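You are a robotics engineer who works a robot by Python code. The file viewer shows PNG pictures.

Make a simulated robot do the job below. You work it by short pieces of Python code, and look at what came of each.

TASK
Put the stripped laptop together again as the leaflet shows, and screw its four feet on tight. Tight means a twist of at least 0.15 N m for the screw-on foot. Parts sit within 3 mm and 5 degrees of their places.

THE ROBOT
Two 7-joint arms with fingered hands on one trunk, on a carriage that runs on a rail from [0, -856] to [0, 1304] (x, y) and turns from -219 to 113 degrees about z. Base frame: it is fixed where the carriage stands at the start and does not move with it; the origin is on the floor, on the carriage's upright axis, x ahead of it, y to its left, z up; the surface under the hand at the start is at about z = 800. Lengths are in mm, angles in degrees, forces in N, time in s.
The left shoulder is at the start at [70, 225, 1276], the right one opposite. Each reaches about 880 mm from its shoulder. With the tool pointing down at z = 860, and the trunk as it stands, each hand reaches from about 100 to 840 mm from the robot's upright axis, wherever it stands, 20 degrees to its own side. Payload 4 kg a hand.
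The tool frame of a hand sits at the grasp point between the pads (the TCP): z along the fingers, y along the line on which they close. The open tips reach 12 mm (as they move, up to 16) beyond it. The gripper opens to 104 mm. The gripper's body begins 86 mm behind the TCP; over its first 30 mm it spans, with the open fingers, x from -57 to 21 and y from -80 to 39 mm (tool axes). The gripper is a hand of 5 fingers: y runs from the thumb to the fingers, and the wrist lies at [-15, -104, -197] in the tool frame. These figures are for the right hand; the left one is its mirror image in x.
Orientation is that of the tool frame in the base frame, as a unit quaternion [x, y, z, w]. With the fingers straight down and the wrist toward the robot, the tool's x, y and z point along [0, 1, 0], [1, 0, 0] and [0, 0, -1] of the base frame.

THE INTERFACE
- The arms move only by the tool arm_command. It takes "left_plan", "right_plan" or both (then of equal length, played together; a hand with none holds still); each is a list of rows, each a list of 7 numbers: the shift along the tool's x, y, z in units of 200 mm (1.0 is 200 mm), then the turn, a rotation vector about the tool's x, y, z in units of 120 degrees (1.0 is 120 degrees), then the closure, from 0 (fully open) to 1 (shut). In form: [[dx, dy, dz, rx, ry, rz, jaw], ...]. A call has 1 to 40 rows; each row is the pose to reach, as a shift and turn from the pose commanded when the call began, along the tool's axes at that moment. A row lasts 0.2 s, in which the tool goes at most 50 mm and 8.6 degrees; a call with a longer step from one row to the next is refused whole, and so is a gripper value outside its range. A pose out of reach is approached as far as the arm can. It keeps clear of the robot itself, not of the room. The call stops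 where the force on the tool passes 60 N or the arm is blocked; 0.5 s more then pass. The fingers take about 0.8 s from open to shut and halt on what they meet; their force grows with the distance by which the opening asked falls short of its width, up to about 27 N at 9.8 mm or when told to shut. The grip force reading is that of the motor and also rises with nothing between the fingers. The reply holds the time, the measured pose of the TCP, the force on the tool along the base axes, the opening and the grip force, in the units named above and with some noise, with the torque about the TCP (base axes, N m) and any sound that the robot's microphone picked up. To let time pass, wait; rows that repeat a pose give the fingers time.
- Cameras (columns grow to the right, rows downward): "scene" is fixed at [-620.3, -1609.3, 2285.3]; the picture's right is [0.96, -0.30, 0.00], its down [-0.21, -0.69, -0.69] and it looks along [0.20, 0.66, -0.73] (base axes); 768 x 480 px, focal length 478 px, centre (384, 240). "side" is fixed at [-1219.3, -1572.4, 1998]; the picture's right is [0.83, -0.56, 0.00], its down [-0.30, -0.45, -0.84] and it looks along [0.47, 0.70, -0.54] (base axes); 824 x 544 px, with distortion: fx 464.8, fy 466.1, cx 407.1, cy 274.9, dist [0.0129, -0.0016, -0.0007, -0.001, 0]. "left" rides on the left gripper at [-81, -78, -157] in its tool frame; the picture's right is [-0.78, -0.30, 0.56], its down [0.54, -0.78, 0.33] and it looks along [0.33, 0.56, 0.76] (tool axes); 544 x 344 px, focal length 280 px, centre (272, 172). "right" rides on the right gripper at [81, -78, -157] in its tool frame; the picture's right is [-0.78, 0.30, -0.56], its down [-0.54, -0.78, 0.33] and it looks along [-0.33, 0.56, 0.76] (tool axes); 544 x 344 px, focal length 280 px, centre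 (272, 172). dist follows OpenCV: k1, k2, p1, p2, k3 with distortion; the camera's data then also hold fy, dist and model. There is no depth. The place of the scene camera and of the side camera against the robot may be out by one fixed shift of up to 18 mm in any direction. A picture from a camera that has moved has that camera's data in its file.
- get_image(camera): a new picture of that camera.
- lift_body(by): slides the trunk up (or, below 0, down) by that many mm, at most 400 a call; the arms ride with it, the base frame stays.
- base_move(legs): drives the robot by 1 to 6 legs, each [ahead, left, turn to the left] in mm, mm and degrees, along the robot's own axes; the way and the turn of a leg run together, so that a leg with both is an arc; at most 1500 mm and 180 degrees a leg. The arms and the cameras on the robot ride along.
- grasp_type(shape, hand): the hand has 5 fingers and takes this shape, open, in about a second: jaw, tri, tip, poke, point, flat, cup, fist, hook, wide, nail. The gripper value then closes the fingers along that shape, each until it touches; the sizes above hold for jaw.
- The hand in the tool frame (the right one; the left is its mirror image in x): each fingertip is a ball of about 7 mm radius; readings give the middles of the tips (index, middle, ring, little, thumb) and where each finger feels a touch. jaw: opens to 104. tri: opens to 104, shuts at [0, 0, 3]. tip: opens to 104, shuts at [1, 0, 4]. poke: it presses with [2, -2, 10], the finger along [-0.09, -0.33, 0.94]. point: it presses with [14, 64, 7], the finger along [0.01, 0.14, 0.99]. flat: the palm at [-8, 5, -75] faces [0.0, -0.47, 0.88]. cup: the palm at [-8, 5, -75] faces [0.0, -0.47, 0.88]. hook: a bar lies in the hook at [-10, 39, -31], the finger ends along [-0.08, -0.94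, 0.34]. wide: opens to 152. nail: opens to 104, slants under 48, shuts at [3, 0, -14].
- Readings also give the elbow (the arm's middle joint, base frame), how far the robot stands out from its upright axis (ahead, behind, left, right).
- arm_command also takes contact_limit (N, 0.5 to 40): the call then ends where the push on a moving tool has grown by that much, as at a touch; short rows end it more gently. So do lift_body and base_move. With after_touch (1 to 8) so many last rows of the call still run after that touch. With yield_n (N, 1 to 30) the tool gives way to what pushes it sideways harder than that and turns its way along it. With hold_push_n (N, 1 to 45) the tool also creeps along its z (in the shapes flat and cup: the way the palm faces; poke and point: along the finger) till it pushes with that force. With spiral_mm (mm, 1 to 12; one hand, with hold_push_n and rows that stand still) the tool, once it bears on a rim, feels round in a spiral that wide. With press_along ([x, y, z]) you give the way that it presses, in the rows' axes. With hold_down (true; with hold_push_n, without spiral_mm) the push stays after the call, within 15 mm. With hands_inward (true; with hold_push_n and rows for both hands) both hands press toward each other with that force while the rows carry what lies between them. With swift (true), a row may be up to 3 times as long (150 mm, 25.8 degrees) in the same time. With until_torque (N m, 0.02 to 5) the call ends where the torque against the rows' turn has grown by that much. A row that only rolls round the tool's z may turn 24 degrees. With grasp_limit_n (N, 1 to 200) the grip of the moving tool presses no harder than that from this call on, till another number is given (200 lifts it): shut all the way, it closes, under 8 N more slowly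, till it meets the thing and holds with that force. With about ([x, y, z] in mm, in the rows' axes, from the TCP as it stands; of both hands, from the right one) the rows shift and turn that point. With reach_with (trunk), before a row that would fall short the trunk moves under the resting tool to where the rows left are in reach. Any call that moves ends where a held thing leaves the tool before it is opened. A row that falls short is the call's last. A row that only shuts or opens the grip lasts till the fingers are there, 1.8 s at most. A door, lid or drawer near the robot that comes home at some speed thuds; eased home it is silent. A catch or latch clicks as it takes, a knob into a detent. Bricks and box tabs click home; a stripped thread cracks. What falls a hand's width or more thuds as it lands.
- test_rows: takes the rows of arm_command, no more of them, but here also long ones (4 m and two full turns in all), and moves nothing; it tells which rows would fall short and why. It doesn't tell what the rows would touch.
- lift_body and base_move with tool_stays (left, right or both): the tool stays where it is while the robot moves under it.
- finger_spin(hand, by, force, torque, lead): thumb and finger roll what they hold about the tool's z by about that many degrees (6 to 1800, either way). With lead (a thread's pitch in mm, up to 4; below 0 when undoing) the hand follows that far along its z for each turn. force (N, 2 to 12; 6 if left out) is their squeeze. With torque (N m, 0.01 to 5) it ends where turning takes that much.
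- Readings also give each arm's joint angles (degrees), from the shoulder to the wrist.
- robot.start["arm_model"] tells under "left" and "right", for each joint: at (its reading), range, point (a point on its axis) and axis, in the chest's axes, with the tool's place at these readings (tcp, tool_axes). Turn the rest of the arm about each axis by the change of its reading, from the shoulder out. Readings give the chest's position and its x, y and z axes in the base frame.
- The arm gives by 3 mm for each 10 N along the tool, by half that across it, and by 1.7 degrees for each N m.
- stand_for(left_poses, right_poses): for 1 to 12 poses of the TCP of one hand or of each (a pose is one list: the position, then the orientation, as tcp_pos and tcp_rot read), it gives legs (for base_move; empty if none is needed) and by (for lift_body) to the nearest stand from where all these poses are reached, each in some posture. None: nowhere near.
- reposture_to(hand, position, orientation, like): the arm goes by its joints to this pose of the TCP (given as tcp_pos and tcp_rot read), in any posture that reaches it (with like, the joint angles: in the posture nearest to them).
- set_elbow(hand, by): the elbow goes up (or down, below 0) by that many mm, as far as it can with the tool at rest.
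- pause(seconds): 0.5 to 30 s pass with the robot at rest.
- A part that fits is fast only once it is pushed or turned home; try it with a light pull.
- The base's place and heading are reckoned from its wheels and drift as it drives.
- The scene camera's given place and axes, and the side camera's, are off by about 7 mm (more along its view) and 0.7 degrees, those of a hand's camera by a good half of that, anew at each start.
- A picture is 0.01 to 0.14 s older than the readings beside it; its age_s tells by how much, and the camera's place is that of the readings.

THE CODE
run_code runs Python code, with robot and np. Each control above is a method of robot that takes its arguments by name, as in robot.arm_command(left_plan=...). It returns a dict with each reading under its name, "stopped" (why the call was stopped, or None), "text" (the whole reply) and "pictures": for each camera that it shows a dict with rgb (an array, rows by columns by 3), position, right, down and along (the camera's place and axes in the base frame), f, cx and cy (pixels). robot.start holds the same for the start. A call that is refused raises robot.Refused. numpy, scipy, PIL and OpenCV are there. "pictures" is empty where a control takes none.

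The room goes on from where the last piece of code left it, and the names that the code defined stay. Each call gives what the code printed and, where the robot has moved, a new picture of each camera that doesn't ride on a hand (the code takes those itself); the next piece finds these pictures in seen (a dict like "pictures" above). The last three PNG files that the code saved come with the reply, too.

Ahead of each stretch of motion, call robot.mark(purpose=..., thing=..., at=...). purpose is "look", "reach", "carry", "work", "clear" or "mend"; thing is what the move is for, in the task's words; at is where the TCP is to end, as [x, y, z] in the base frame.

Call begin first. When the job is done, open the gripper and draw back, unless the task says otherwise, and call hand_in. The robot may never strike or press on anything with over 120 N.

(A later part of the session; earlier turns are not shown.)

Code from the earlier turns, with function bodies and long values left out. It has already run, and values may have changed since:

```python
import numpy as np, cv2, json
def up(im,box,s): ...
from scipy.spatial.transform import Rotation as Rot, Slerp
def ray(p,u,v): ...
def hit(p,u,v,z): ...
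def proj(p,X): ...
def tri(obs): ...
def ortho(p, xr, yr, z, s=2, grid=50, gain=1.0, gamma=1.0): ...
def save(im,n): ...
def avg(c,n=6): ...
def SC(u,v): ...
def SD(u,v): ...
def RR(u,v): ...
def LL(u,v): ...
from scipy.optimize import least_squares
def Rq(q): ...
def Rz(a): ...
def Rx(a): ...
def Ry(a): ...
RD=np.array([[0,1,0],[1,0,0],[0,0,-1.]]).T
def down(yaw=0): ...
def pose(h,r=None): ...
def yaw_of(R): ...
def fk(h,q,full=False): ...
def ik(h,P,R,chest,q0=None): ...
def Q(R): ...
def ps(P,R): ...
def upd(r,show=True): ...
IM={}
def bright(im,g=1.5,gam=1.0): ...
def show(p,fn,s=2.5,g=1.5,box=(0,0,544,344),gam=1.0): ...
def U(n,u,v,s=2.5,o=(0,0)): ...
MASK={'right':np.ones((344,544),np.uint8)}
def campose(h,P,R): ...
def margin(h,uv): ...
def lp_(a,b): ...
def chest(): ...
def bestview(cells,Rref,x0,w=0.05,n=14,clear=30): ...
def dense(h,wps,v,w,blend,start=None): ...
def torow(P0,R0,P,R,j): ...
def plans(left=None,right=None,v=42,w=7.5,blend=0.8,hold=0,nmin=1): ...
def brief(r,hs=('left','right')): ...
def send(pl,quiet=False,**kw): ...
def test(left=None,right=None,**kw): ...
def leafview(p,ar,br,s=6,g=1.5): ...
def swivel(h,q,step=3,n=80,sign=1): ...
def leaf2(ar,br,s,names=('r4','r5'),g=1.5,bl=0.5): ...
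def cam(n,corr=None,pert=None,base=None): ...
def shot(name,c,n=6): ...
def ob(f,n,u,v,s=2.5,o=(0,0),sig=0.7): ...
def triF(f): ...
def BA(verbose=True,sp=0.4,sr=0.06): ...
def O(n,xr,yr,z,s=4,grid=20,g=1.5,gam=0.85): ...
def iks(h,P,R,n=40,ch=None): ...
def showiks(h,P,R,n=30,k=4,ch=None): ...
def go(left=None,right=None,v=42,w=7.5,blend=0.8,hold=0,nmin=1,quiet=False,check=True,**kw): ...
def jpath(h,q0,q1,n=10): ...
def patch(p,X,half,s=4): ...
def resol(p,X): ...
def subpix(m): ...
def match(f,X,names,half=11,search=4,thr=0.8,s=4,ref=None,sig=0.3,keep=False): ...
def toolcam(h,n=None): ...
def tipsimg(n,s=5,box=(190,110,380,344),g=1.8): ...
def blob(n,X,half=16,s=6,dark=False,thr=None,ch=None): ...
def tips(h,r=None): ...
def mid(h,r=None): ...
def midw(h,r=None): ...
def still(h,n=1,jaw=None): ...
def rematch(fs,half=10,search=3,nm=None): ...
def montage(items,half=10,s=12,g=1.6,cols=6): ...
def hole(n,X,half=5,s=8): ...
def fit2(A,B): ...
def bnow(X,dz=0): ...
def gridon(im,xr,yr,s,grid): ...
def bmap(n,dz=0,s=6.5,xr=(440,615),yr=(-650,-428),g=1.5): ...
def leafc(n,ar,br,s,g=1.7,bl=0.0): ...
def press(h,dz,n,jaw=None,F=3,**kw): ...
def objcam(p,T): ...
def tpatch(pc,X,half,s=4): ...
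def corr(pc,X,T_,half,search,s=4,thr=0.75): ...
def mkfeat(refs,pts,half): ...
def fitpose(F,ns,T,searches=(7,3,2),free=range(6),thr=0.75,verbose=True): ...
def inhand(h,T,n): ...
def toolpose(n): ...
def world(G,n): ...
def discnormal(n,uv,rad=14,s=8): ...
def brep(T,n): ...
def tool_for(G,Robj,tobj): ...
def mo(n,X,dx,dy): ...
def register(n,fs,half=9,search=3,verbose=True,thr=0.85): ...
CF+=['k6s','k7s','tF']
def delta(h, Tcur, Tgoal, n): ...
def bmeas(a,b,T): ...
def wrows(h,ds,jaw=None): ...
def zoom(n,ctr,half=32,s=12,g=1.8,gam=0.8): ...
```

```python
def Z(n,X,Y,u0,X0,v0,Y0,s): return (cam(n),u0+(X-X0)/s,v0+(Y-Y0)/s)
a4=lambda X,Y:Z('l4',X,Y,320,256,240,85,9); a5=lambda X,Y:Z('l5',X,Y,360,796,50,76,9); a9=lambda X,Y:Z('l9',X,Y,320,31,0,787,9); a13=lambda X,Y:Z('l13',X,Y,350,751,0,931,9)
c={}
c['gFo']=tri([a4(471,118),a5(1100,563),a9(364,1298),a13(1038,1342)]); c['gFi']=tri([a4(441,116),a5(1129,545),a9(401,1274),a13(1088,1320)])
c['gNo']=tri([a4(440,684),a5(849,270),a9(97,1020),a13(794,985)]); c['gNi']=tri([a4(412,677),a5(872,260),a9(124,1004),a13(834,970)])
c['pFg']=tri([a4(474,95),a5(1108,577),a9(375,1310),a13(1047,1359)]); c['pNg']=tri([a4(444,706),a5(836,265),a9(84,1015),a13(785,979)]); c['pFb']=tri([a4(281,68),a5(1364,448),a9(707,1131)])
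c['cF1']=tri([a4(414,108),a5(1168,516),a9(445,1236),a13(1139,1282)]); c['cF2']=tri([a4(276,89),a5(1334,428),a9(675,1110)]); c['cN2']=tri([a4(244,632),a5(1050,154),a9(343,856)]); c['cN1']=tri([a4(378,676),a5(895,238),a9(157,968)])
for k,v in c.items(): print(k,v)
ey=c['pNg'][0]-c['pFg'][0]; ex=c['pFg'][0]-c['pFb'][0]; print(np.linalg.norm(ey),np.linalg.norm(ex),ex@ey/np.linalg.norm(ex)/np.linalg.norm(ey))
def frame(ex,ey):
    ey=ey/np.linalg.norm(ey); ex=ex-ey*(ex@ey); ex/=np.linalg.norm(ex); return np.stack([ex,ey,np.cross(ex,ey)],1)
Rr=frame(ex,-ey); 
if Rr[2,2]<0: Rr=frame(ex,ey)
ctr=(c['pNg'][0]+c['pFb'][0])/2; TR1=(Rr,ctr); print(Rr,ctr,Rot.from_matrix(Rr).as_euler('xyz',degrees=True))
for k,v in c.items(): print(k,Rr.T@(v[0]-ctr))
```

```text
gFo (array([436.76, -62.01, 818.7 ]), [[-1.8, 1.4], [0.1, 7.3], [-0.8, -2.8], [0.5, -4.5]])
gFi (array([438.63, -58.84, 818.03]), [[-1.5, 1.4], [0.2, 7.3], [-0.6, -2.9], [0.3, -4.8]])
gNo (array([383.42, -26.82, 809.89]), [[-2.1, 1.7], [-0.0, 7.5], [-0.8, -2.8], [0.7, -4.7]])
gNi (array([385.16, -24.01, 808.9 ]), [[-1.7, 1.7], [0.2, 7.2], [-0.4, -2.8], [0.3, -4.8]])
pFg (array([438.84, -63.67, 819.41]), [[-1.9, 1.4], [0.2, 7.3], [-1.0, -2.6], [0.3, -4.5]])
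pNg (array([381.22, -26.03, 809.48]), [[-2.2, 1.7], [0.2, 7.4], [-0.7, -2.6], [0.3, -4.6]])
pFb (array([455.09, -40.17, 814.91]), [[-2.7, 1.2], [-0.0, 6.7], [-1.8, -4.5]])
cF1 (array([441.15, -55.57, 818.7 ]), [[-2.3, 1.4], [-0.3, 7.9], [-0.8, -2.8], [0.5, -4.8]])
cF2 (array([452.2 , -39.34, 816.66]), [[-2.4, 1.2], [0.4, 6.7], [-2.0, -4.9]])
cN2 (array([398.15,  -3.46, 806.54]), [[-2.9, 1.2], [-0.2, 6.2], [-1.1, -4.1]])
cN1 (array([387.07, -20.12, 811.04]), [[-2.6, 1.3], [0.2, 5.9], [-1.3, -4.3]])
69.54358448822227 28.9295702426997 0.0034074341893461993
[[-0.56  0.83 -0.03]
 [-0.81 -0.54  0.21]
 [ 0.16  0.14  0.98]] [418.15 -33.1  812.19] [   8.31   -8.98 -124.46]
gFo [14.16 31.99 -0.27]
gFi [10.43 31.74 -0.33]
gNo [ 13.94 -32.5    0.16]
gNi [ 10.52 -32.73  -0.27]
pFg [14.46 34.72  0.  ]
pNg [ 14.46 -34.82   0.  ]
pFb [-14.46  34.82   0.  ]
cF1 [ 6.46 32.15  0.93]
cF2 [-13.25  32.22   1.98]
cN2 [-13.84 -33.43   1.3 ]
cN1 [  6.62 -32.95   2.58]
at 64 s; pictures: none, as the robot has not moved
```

```python
PAN={}
def panels(fn,items,half=40,s=9,cols=2,g=1.8,gam=0.8):
    ims=[]; L=[]; W=2*half*s
    for i,(n,ctr) in enumerate(items):
        if len(ctr)==3: ctr=proj(cam(n),np.array(ctr,float))
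        ims.append(zoom(n,ctr,half,s,g,gam)); L.append((n,int(round(ctr[0]-half)),int(round(ctr[1]-half))))
    while len(ims)%cols: ims.append(np.zeros_like(ims[0]))
    save(np.vstack([np.hstack(ims[i:i+cols]) for i in range(0,len(ims),cols)]),fn+'.png'); PAN[fn]=(L,W,s,cols)
def pk(fn,X,Y):
    L,W,s,cols=PAN[fn]; n,x0,y0=L[int(Y//W)*cols+int(X//W)]; return (cam(n),x0+(X%W+.5)/s-.5,y0+(Y%W+.5)/s-.5)
a5=lambda X,Y:Z('l5',X,Y,360,796,60,76,9)
c['gFo']=tri([a4(471,118),a5(1100,563),a9(364,1298),a13(1038,1342)]); c['gFi']=tri([a4(441,116),a5(1129,545),a9(401,1274),a13(1088,1320)])
c['gNo']=tri([a4(440,684),a5(849,270),a9(97,1020),a13(794,985)]); c['gNi']=tri([a4(412,677),a5(872,260),a9(124,1004),a13(834,970)])
c['pFg']=tri([a4(474,95),a5(1108,577),a9(375,1310),a13(1047,1359)]); c['pNg']=tri([a4(444,706),a5(836,265),a9(84,1015),a13(785,979)]); c['pFb']=tri([a4(281,68),a5(1364,448),a9(707,1131)])
c['cF1']=tri([a4(414,108),a5(1168,516),a9(445,1236),a13(1139,1282)]); c['cF2']=tri([a4(276,89),a5(1334,428),a9(675,1110)]); c['cN2']=tri([a4(244,632),a5(1050,154),a9(343,856)]); c['cN1']=tri([a4(378,676),a5(895,238),a9(157,968)])
ey=c['pFg'][0]-c['pNg'][0]; ex=c['pFg'][0]-c['pFb'][0]; print(np.linalg.norm(ey),np.linalg.norm(ex))
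Rr=frame(ex,ey); ctr=(c['pNg'][0]+c['pFb'][0])/2; TR1=(Rr,ctr); print(ctr,Rot.from_matrix(Rr).as_euler('xyz',degrees=True))
for k,v in c.items(): print(k,Rr.T@(v[0]-ctr),v[1])
from scipy.ndimage import map_coordinates
def rect(x0,x1,y0,y1,z): 
    p=[(x0,y0,z),(x1,y0,z),(x1,y1,z),(x0,y1,z)]; return [(p[i],p[(i+1)%4]) for i in range(4)]
def circ(r,z,n=24,c=(0,0)):
    p=[(c[0]+r*np.cos(a),c[1]+r*np.sin(a),z) for a in np.linspace(0,2*np.pi,n+1)]; return [(p[i],p[i+1]) for i in range(n)]
def tmove(T,x): return Rot.from_rotvec(np.radians(x[3:])).as_matrix()@T[0],T[1]+x[:3]
def edgefit(segs,ns,T,rng=(4,2.5,1.5,1.2),prior=(20,20,20,20,20,20),step=1.5,verbose=True,excl=None,minmag=4):
    pts=[];dirs=[]
    for a,b in segs:
        a=np.array(a,float); b=np.array(b,float); L=np.linalg.norm(b-a); k=max(1,int((L-2)/step))
        for s_ in ((np.arange(k)+.5)/k*(L-2)+1 if L>4 else [L/2]): pts.append(a+(b-a)*s_/L); dirs.append((b-a)/L)
    pts=np.array(pts); dirs=np.array(dirs); x=np.zeros(6); T0=T
    for r_ in rng:
        Tc=tmove(T0,x); G=[]
        for n in ns:
            c=cam(n); W=pts@Tc[0].T+Tc[1]; uv=proj(c,W); d=proj(c,W+dirs@Tc[0].T*.5)-uv; d/=np.linalg.norm(d,axis=1,keepdims=True); nn=np.c_[-d[:,1],d[:,0]]
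            ok=(uv[:,0]>2)&(uv[:,0]<c['rgb'].shape[1]-3)&(uv[:,1]>2)&(uv[:,1]<c['rgb'].shape[0]-3)
            if c['cam'] in MASK: ok&=~handmask(n)[np.clip(uv[:,1].astype(int),0,343),np.clip(uv[:,0].astype(int),0,543)]
            if excl: ok&=~excl(n,uv)
            ss=np.arange(-r_-1,r_+1.01,0.25); im=np.sqrt(c['rgb'].astype(np.float32)*100)
            prof=0
            for o in (-0.8,0,0.8):
                S_=uv[:,None]+o*d[:,None]+ss[None,:,None]*nn[:,None]; prof=prof+np.stack([map_coordinates(im[...,k],[S_[...,1],S_[...,0]],order=1) for k in range(3)],-1)/3
            gm=np.linalg.norm(prof[:,6:]-prof[:,:-6],axis=-1); sm=ss[3:-3]; gw=gm*np.exp(-.5*(sm/(r_*1.2))**2); i=gw.argmax(1); ok&=(i>0)&(i<len(sm)-1)&(gm.max(1)>minmag); i=np.clip(i,1,len(sm)-2); ar=np.arange(len(i))
            a_,b_,c_=gm[ar,i-1],gm[ar,i],gm[ar,i+1]; off=sm[i]+0.25*np.clip((a_-c_)/(2*(a_-2*b_+c_)-1e-9),-1,1)
            G.append((c,pts[ok],nn[ok],(uv+off[:,None]*nn)[ok]))
        def res(x):
            R,t=tmove(T0,x); e=np.concatenate([((proj(c,p@R.T+t)-q)*nn).sum(1) for c,p,nn,q in G]); sc_=max(0.35,r_/4)
            return np.r_[np.sign(e)*sc_*np.sqrt(np.log1p((e/sc_)**2))/0.8,x/np.array(prior)]
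        s=least_squares(res,x); x=s.x
    T=tmove(T0,x)
    if verbose: print('edgefit',[(c['name'],len(p)) for c,p,_,_ in G],'med %.2f'%np.median(np.abs(s.fun[:-6])*.8),'t',T[1],'rpy',Rot.from_matrix(T[0]).as_euler('xyz',degrees=True))
    return T
HBODY=np.array([(865,262),(935,255),(1100,350),(1360,485),(1360,860),(1010,860),(945,660),(815,770),(760,785),(700,720),(715,620),(760,540),(730,510),(760,440),(800,330)])/2.5
def handmask(n):
    p=IM[n]
    if 'hm' in p: return p['hm']
    h=p['cam']; m=np.zeros((344,544),np.uint8); f=p['state'][h+'_fingertips']; tc=toolcam(h)
    if p['state'][h+'_shape']=='nail' and p['state'][h+'_finger_gap']<50:
        cv2.fillPoly(m,[(HBODY if h=='right' else np.c_[543-HBODY[:,0],HBODY[:,1]+8]).astype(np.int32)],1)
        sg=1 if h=='right' else -1
        for k,chain in ((0,[(0,0,0,8),(0,20,-9,8.5),(0,36,-22,10),(0,30,-60,11)]),(4,[(0,0,0,9),(-2*sg,-20,-16,11),(-10*sg,-22,-45,14)])):
            q=[(np.array(f[k])+c[:3],c[3]) for c in chain]
            for (a,ra),(b,rb) in zip(q[:-1],q[1:]):
                for s_ in np.linspace(0,1,8):
                    X=a+(b-a)*s_; cv2.circle(m,tuple(int(v) for v in proj(tc,X)),int((ra+(rb-ra)*s_)*279.5/((X-tc['position'])@tc['along']))+2,1,-1)
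    else: m=cv2.dilate(1-MASK[h],np.ones((7,7),np.uint8))
    p['hm']=m>0; return p['hm']
def overlay(n,objs,ctr=None,half=48,s=8,g=1.8,gam=0.8):
    if ctr is None: ctr=objs[0][1][1]
    if len(ctr)==3: ctr=proj(cam(n),np.array(ctr,float))
    x0=int(round(ctr[0]-half)); y0=int(round(ctr[1]-half)); M=np.array([[1/s,0,x0+.5/s-.5],[0,1/s,y0+.5/s-.5]])
    im=bright(cv2.warpAffine(IM[n]['rgb'],M,(2*half*s,2*half*s),flags=cv2.INTER_CUBIC+cv2.WARP_INVERSE_MAP),g,gam).copy()
    for (segs,T),col in zip(objs,[(255,0,255),(255,255,0),(0,255,255),(255,0,0)]*5):
        for a,b in segs:
            q=(proj(cam(n),np.array([a,b],float)@T[0].T+T[1])-[x0,y0]+.5)*s-.5
            cv2.line(im,tuple(int(v) for v in np.round(q[0])),tuple(int(v) for v in np.round(q[1])),col,1,cv2.LINE_AA)
    cv2.putText(im,n,(im.shape[1]-50,im.shape[0]-6),0,0.5,(255,0,0),1); return im
def pnp(pairs,T,prior=(50,50,50,30,30,30)):
    def res(x):
        R,t=tmove(T,x); return np.r_[np.concatenate([proj(c,R@np.array(X,float)+t)-[u,v] for X,(c,u,v) in pairs])/0.5,x/np.array(prior)]
    s=least_squares(res,np.zeros(6)); T=tmove(T,s.x); print('pnp rms %.2f'%(np.sqrt(np.mean(s.fun[:-6]**2))*.5),T[1],Rot.from_matrix(T[0]).as_euler('xyz',degrees=True)); return T
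```

```text
69.54998327633336 29.310632914220076
[419.01 -35.2  809.9 ] [   8.67  -12.04 -124.81]
gFo [14.33 32.09 -0.26] [[-0.1, -0.0], [0.2, -0.1], [-0.5, 0.8], [0.3, -0.5]]
gFi [10.6  31.84 -0.11] [[0.2, 0.0], [0.4, -0.1], [-0.3, 0.6], [0.1, -0.8]]
gNo [ 14.14 -32.42   0.19] [[-0.1, 0.0], [0.1, 0.1], [-0.5, 0.6], [0.5, -0.7]]
gNi [ 10.71 -32.6   -0.03] [[0.4, 0.0], [0.3, -0.2], [-0.1, 0.5], [0.1, -0.8]]
pFg [14.66 34.82 -0.  ] [[-0.2, 0.0], [0.4, -0.1], [-0.7, 0.9], [0.1, -0.5]]
pNg [ 14.66 -34.73   0.  ] [[-0.1, 0.0], [0.3, 0.0], [-0.4, 0.7], [0.1, -0.7]]
pFb [-14.66  34.73   0.  ] [[-0.5, 0.1], [0.4, 0.2], [-0.9, 0.6]]
cF1 [ 6.68 32.22  1.35] [[-0.6, 0.1], [-0.1, 0.5], [-0.5, 0.8], [0.3, -0.7]]
cF2 [-13.33  32.12   1.93] [[-0.2, 0.1], [0.8, 0.2], [-1.1, 0.2]]
cN2 [-13.93 -33.8    1.19] [[-0.2, -0.1], [0.1, -0.3], [-0.4, 0.8]]
cN1 [  6.74 -33.31   1.33] [[0.2, -0.1], [0.5, -0.7], [-0.5, 0.6]]
at 64 s; pictures: none, as the robot has not moved
```

```python
RAM=rect(-14.9,14.9,-34.8,34.8,0)+[((10.6,-32.3,0),(10.6,32.3,0)),((10.6,-32.3,0),(14.3,-32.3,0)),((10.6,32.3,0),(14.3,32.3,0))]
for cy in (-25.6,-8.55,8.55,25.6): RAM+=rect(-13.3,6.7,cy-6.7,cy+6.7,1.3)
b19=lambda X,Y:Z('l19',X,Y,270,68,190,84,8); b13=lambda X,Y:Z('l13',X,Y,300,836,50,68,8)
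pr=[((14.3,32.3,0),b19(54,437)),((10.6,32.3,0),b19(68,468)),((14.3,-32.3,0),b19(558,108)),((10.6,-32.3,0),b19(577,145)),((14.9,34.8,0),b19(33,443)),((14.9,-34.8,0),b19(578,97)),((-14.9,-34.8,0),b19(742,360)),((6.7,-32.3,1.3),b19(590,173)),((-13.3,-32.3,1.3),b19(700,350)),((6.7,1.85,1.3),b19(303,365)),((-13.3,15.2,1.3),b19(270,605))]
T2a=pnp(pr,(Rz(19),np.array([428,-103,813.])))
pr2=[((14.3,32.3,0),b13(1419,100)),((10.6,32.3,0),b13(1373,104)),((14.9,34.8,0),b13(1427,77)),((6.7,32.3,1.3),b13(1334,93)),((-13.3,32.3,1.3),b13(1127,117)),((-13.3,-1.85,1.3),b13(1030,436)),((6.7,-1.85,1.3),b13(1227,431))]
T2b=pnp(pr2,T2a); T2=pnp(pr+pr2,T2a); T2c=edgefit(RAM,['l19'],T2)
TR1=edgefit(RAM,['l4','l5','l9'],TR1)
save(np.hstack([overlay('l19',[(RAM,T2c)]),overlay('l5',[(RAM,TR1)])]),'a.png')
# seats of the board
save(np.vstack([O(n,(450,545),(-625,-435),820.3,8,5,g=1.6) for n in ['l17','r15']]),'b.png')
```

```text
pnp rms 0.51 [ 429.6  -102.79  811.9 ] [ 0.42 -1.91 21.11]
pnp rms 0.32 [ 429.21 -103.85  811.6 ] [ 1.41  1.44 20.81]
pnp rms 0.65 [ 429.36 -103.44  812.46] [-0.54 -0.45 21.14]
edgefit [('l19', 265)] med 0.23 t [ 428.19 -104.91  815.7 ] rpy [ 0.17 -0.9  20.83]
edgefit [('l4', 285), ('l5', 317), ('l9', 297)] med 0.29 t [419.16 -34.91 809.66] rpy [   7.46  -11.9  -124.17]
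at 64 s; pictures: a.png, b.png
```

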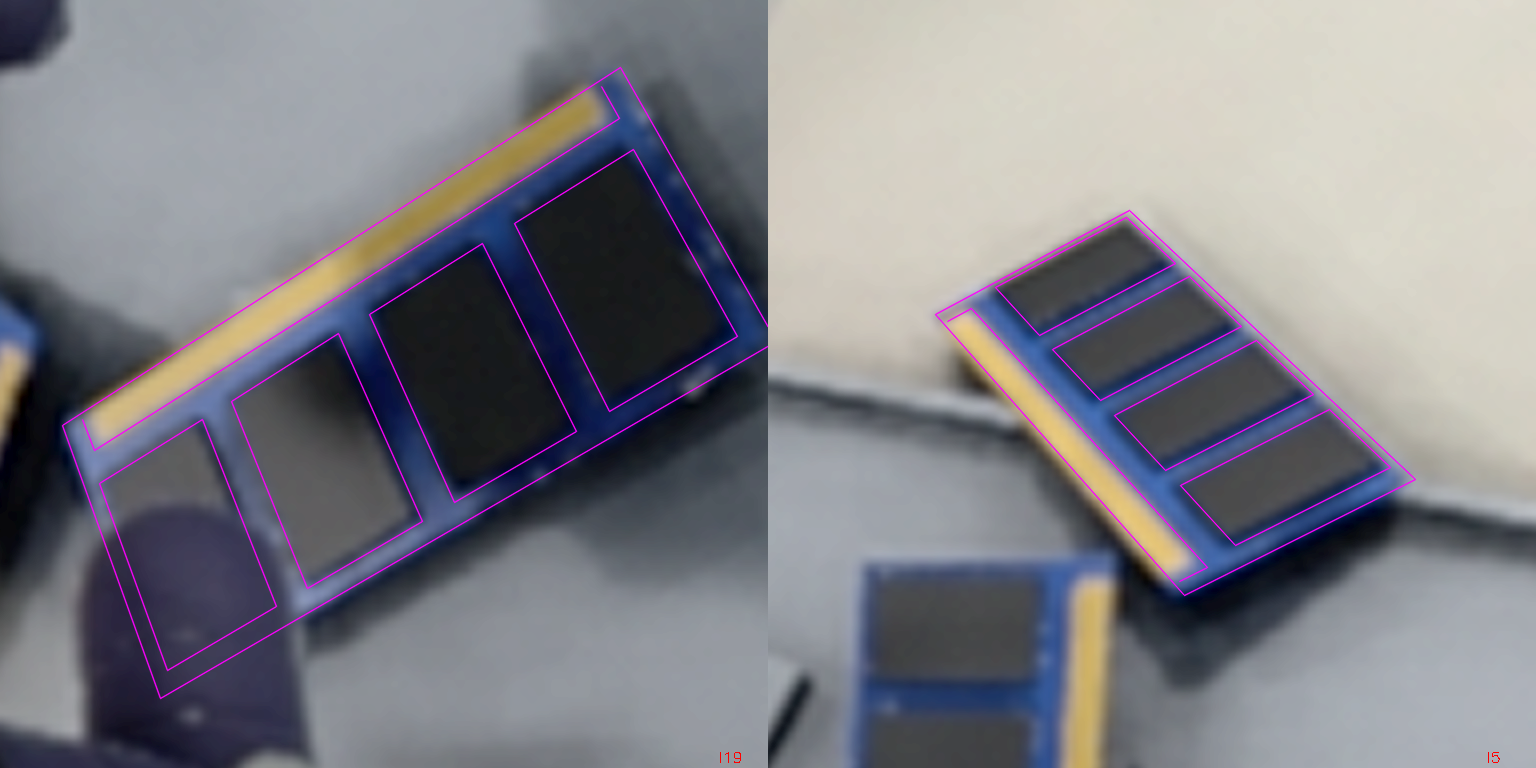

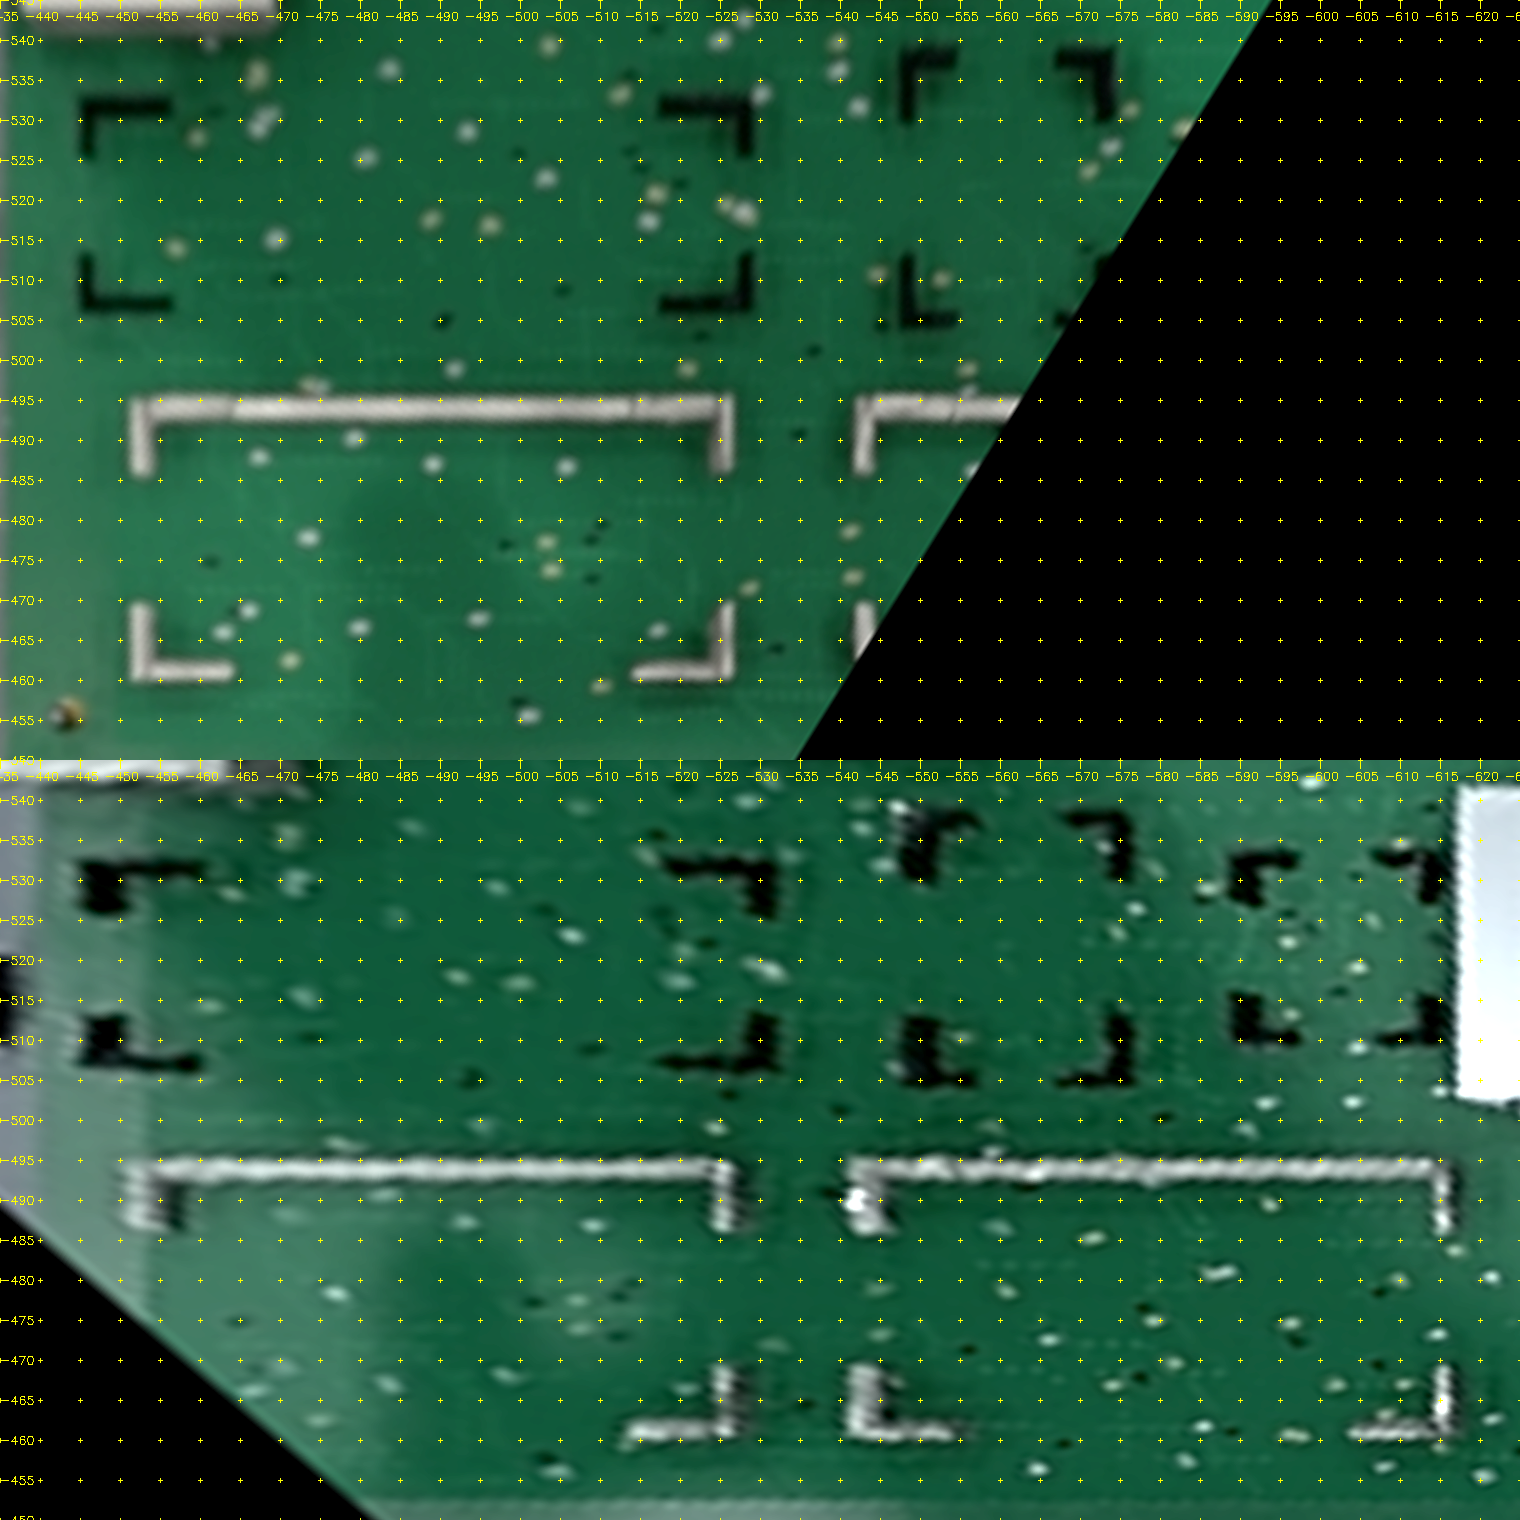

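```python
SEAT={'ramL':(477.7,-489.0),'ramR':(477.7,-579.1),'ssd':(519.4,-487.1),'wifi':(521.3,-561.0),'coin':(521.3,-601.0)}
def grasp_pose(h,T,at=(0,0,0),psi=4.5,flip=False):
    # nails' edges meet at the point 'at' of the part; the pinch runs along the part's x
    sg=1 if h=='left' else -1
    R=T[0]@Rz(sg*psi+(180 if flip else 0))@RD
    return T[0]@np.array(at,float)+T[1]-R@np.array([-2.3*sg,-1.0,-6.8]),R
T2=(Rz(21.1),np.array([429.6,-102.8,811.7]))
P,R=grasp_pose('left',T2,(0,-2,-2.2)); print(P)
robot.mark(purpose='reach',thing='RAM stick',at=P.tolist())
go([(P+[0,0,14],R,None,20),(P,R,None,7)],blend=0.6)
r=send(still('left',4,1.0),grasp_limit_n=6); print(r['left_fingertips'])
shot('l20','left',3); save(tipsimg('l20',5,(190,130,400,330)),'a.png')
```

```text
[ 430.23 -102.16  802.7 ]
t=66.0 stopped=None
 left [ 430.1 -102.4  801.6] yaw 25.3 tilt 0.2 F [-0.3, 0.1, 1.0] T [-0.02, -0.02, -0.03] gap 41.1 grip 0.0 q [91, 86, -127, 120, -154, 51, -89]
  | right_touch: [[-0.5, 8.8, -6.9], -, -, -, [-1.0, -10.5, -6.8]]
  | left joints allow a turn about the tool's z of: [30.0, -300.0]
t=68.1 stopped=None
 left [ 430.7 -102.1  802.1] yaw 25.3 tilt 0.0 F [2.0, -0.2, 2.5] T [0.0, 0.01, -0.03] gap 24.4 grip 6.3 q [92, 87, -127, 120, -154, 51, -90]
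  | left_mean force: [0.84, 0.06, 0.75]
  | left_touch: [[-0.9, 13.8, -10.6], -, -, -, [-1.3, -15.8, -12.4]]
  | right_mean force: [-0.12, 0.09, -0.04]
  | right_touch: [[0.1, 8.6, -6.9], -, -, -, [-0.4, -11.6, -7.1]]
  | left joints allow a turn about the tool's z of: [30.0, -300.0]
[[-2.7, 19.2, -12.9], [9.2, -2.7, -54.6], [24.9, -6.1, -62.6], [36.0, -7.3, -67.3], [-1.8, -20.8, -14.9]]
at 68 s; pictures: scene, side, a.png
```

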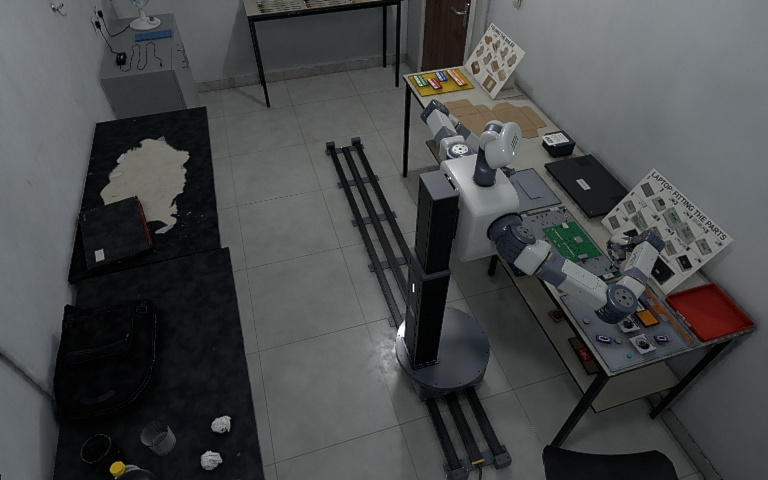

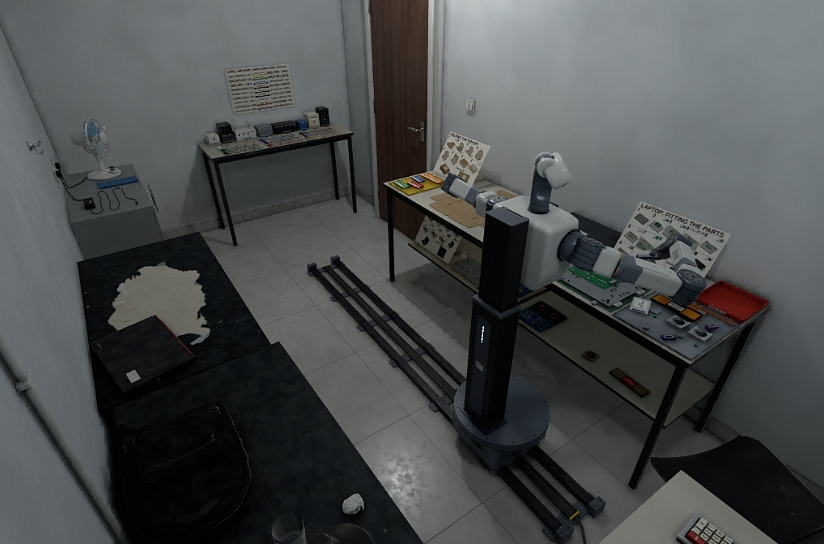

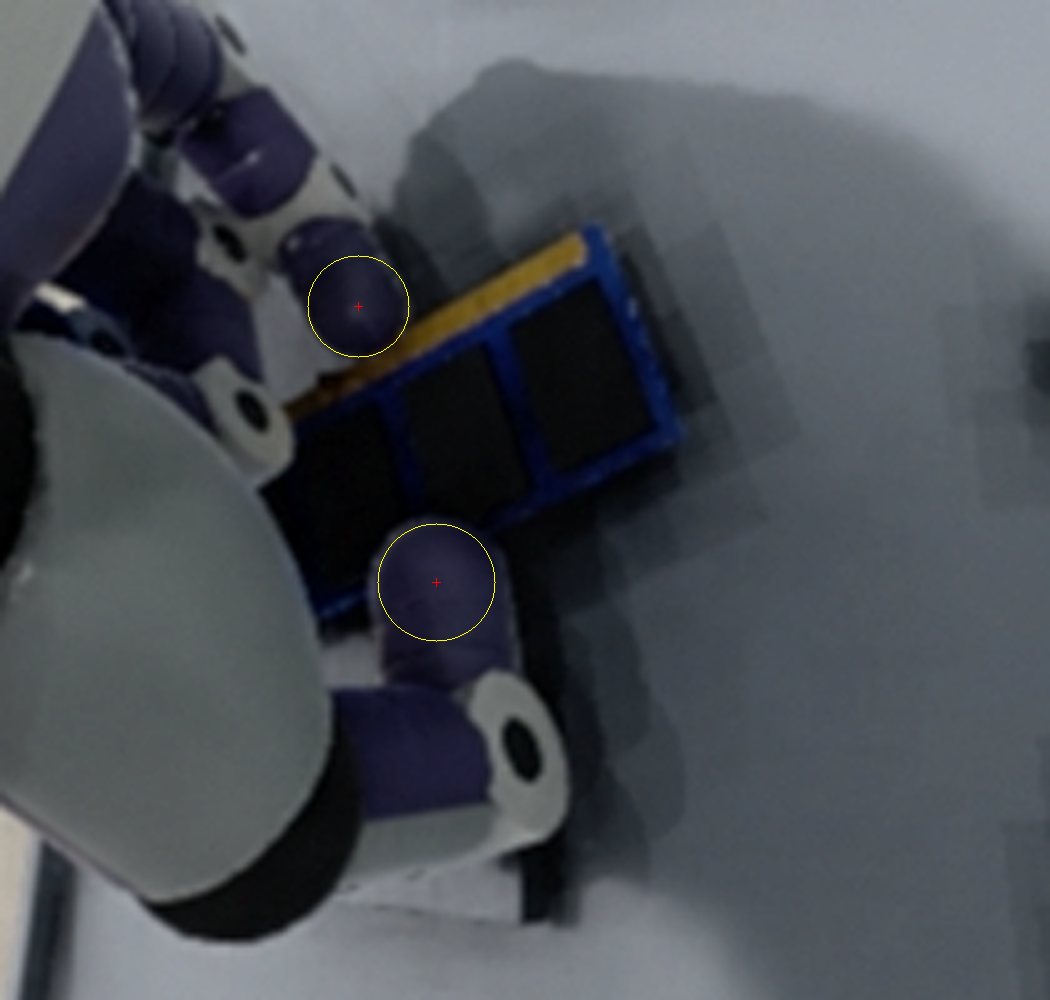

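```python
b=lambda X,Y:U('l20',X,Y,5,(190,130))
def Uc(n,X,Y,s,o): return (cam(n),o[0]+(X+.5)/s-.5,o[1]+(Y+.5)/s-.5)
b=lambda X,Y:Uc('l20',X,Y,5,(190,130))
pr=[((14.9,-34.8,0),b(592,224)),((-14.9,-34.8,0),b(680,432)),((14.3,-32.3,0),b(577,232)),((10.6,-32.3,0),b(586,258)),((6.7,-32.3,1.3),b(599,275)),((-13.3,-32.3,1.3),b(655,428)),((-13.3,-18.9,1.3),b(560,470)),((6.7,-18.9,1.3),b(510,328)),((6.7,-15.2,1.3),b(487,342)),((6.7,-1.85,1.3),b(403,385))]
T=pnp(pr,T2); G=inhand('left',T,'l20'); print(G[1],G[0]@np.array([14.9,0,-.5])+G[1],G[0]@np.array([-14.9,0,-.5])+G[1])
```

```text
pnp rms 0.47 [ 433.5  -100.31  806.65] [ 0.22 -6.26 21.04]
[ 0.64  2.95 -3.73] [-0.48 17.77 -4.84] [  1.76 -11.77  -1.62]
at 68 s; pictures: none, as the robot has not moved
```

```python
robot.mark(purpose='mend',thing='RAM stick',at=[430.7,-102.1,805.5])
r=send(wrows('left',[[0,0,0],[0,0,3.3]],[0.69,0.69]),quiet=True)
r=send(still('left',3,1.0),grasp_limit_n=6); print(r['left_fingertips'])
shot('l21','left',3); save(tipsimg('l21',5,(190,130,400,330),2.5),'a.png')
```

```text
t=70.9 stopped=None
 left [ 430.9 -102.6  804.9] yaw 25.3 tilt 0.2 F [-0.3, -0.4, 0.3] T [-0.04, 0.0, 0.01] gap 24.8 grip 5.9 q [92, 87, -127, 121, -154, 52, -90]
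  | left_mean force: [-0.2, 0.0, 0.24]
  | left_touch: [[-0.1, 15.3, -8.0], -, -, -, [0.3, -15.0, -8.5]]
  | right_mean force: [-0.03, -0.07, -0.2]
  | right_touch: [[0.8, 8.3, -8.6], -, -, -, [1.2, -10.5, -7.7]]
  | left joints allow a turn about the tool's z of: [30.0, -300.0]
[[-1.7, 20.2, -12.5], [7.6, -3.9, -55.3], [24.9, -6.7, -63.4], [35.5, -7.8, -68.2], [-2.5, -20.8, -14.6]]
at 71 s; pictures: scene, side, a.png
```

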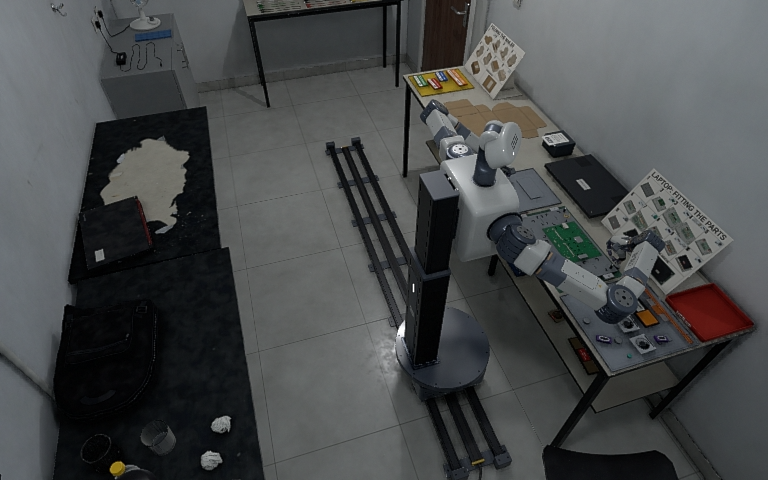

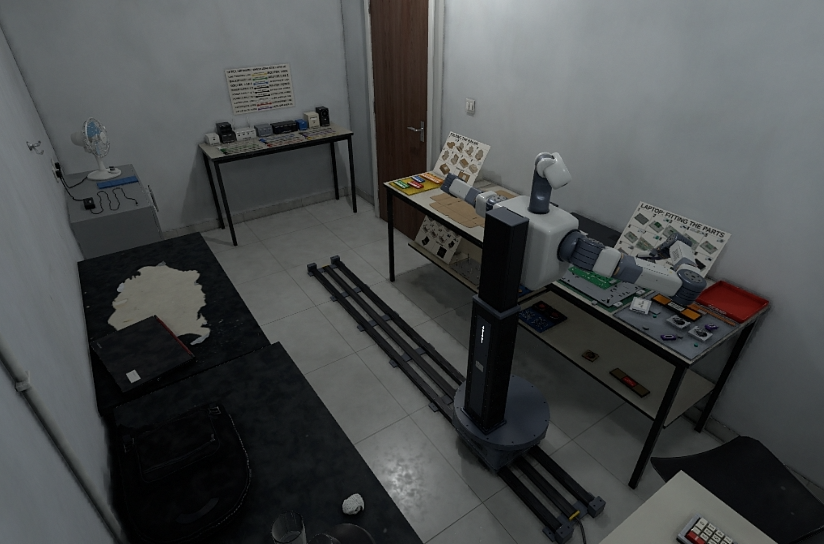

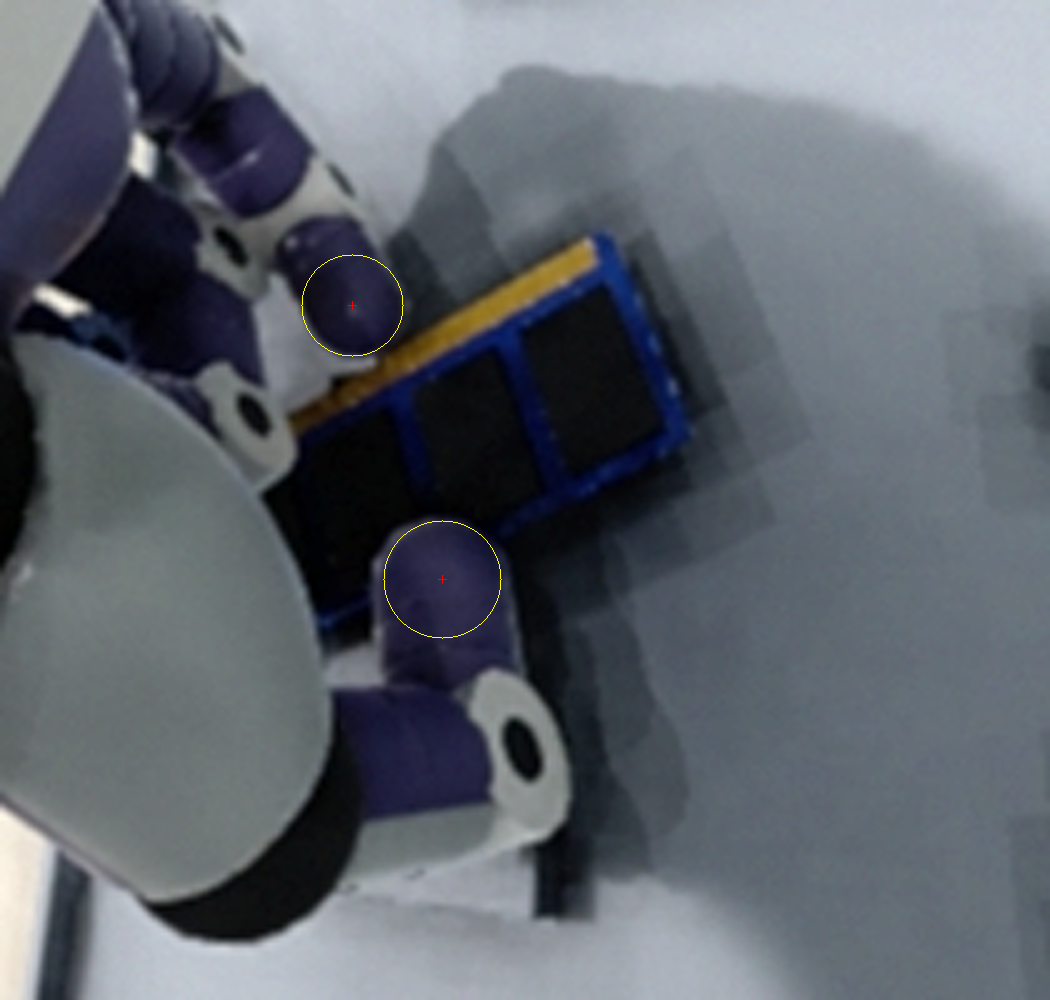

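```python
P0,R0=pose('left'); Tg=(Rz(21.1),np.array([430.2,-102.3,813.6])); G=(R0.T@Tg[0],R0.T@(Tg[1]-P0)); print(G[1])
Pt,Rt=tool_for(G,Rz(0.15),np.r_[SEAT['ramR'],831])
robot.mark(purpose='carry',thing='RAM stick',at=Pt.tolist())
r=go([(P0+[0,0,16],R0,None,8),(P0+[3,-20,55],R0,None,25),(Pt+[-3,35,40],Rt),(Pt,Rt,None,18)],v=38)
shot('l22','left'); shot('r16','right'); register('r16',CF)
save(np.hstack([overlay('l22',[(RAM,world(G,'l22'))]),overlay('r16',[(RAM,world(G,'l22'))])]),'a.png'); show(IM['l22'],'b.png')
```

```text
[ 0.57 -0.48 -8.7 ]
t=75.3 stopped=None
 left [ 478.8 -579.1  824.3] yaw 4.6 tilt 0.1 F [-1.4, 0.6, 0.0] T [0.02, 0.0, 0.02] gap 24.2 grip 6.0 q [80, 11, -107, 106, -141, 85, -70]
  | left_touch: [[1.7, 15.8, -8.3], -, -, -, [1.5, -14.8, -6.5]]
  | right_touch: [[-0.1, 9.1, -7.1], -, -, -, [-0.2, -11.2, -6.6]]
  | left joints allow a turn about the tool's z of: [70.0, -280.0]
reg r16 shift [-0.32 -0.11 -0.19] [-0.   -0.    0.01] n 14 max err 0.23 ['k3', 'k5', 'k8', 'k9', 'k17', 'k18', 'k19', 'k20', 'tBAT', 'tFANR', 'tSPR', 'k6s', 'k7s', 'tF']
at 75 s; pictures: scene, side, a.png, b.png
```

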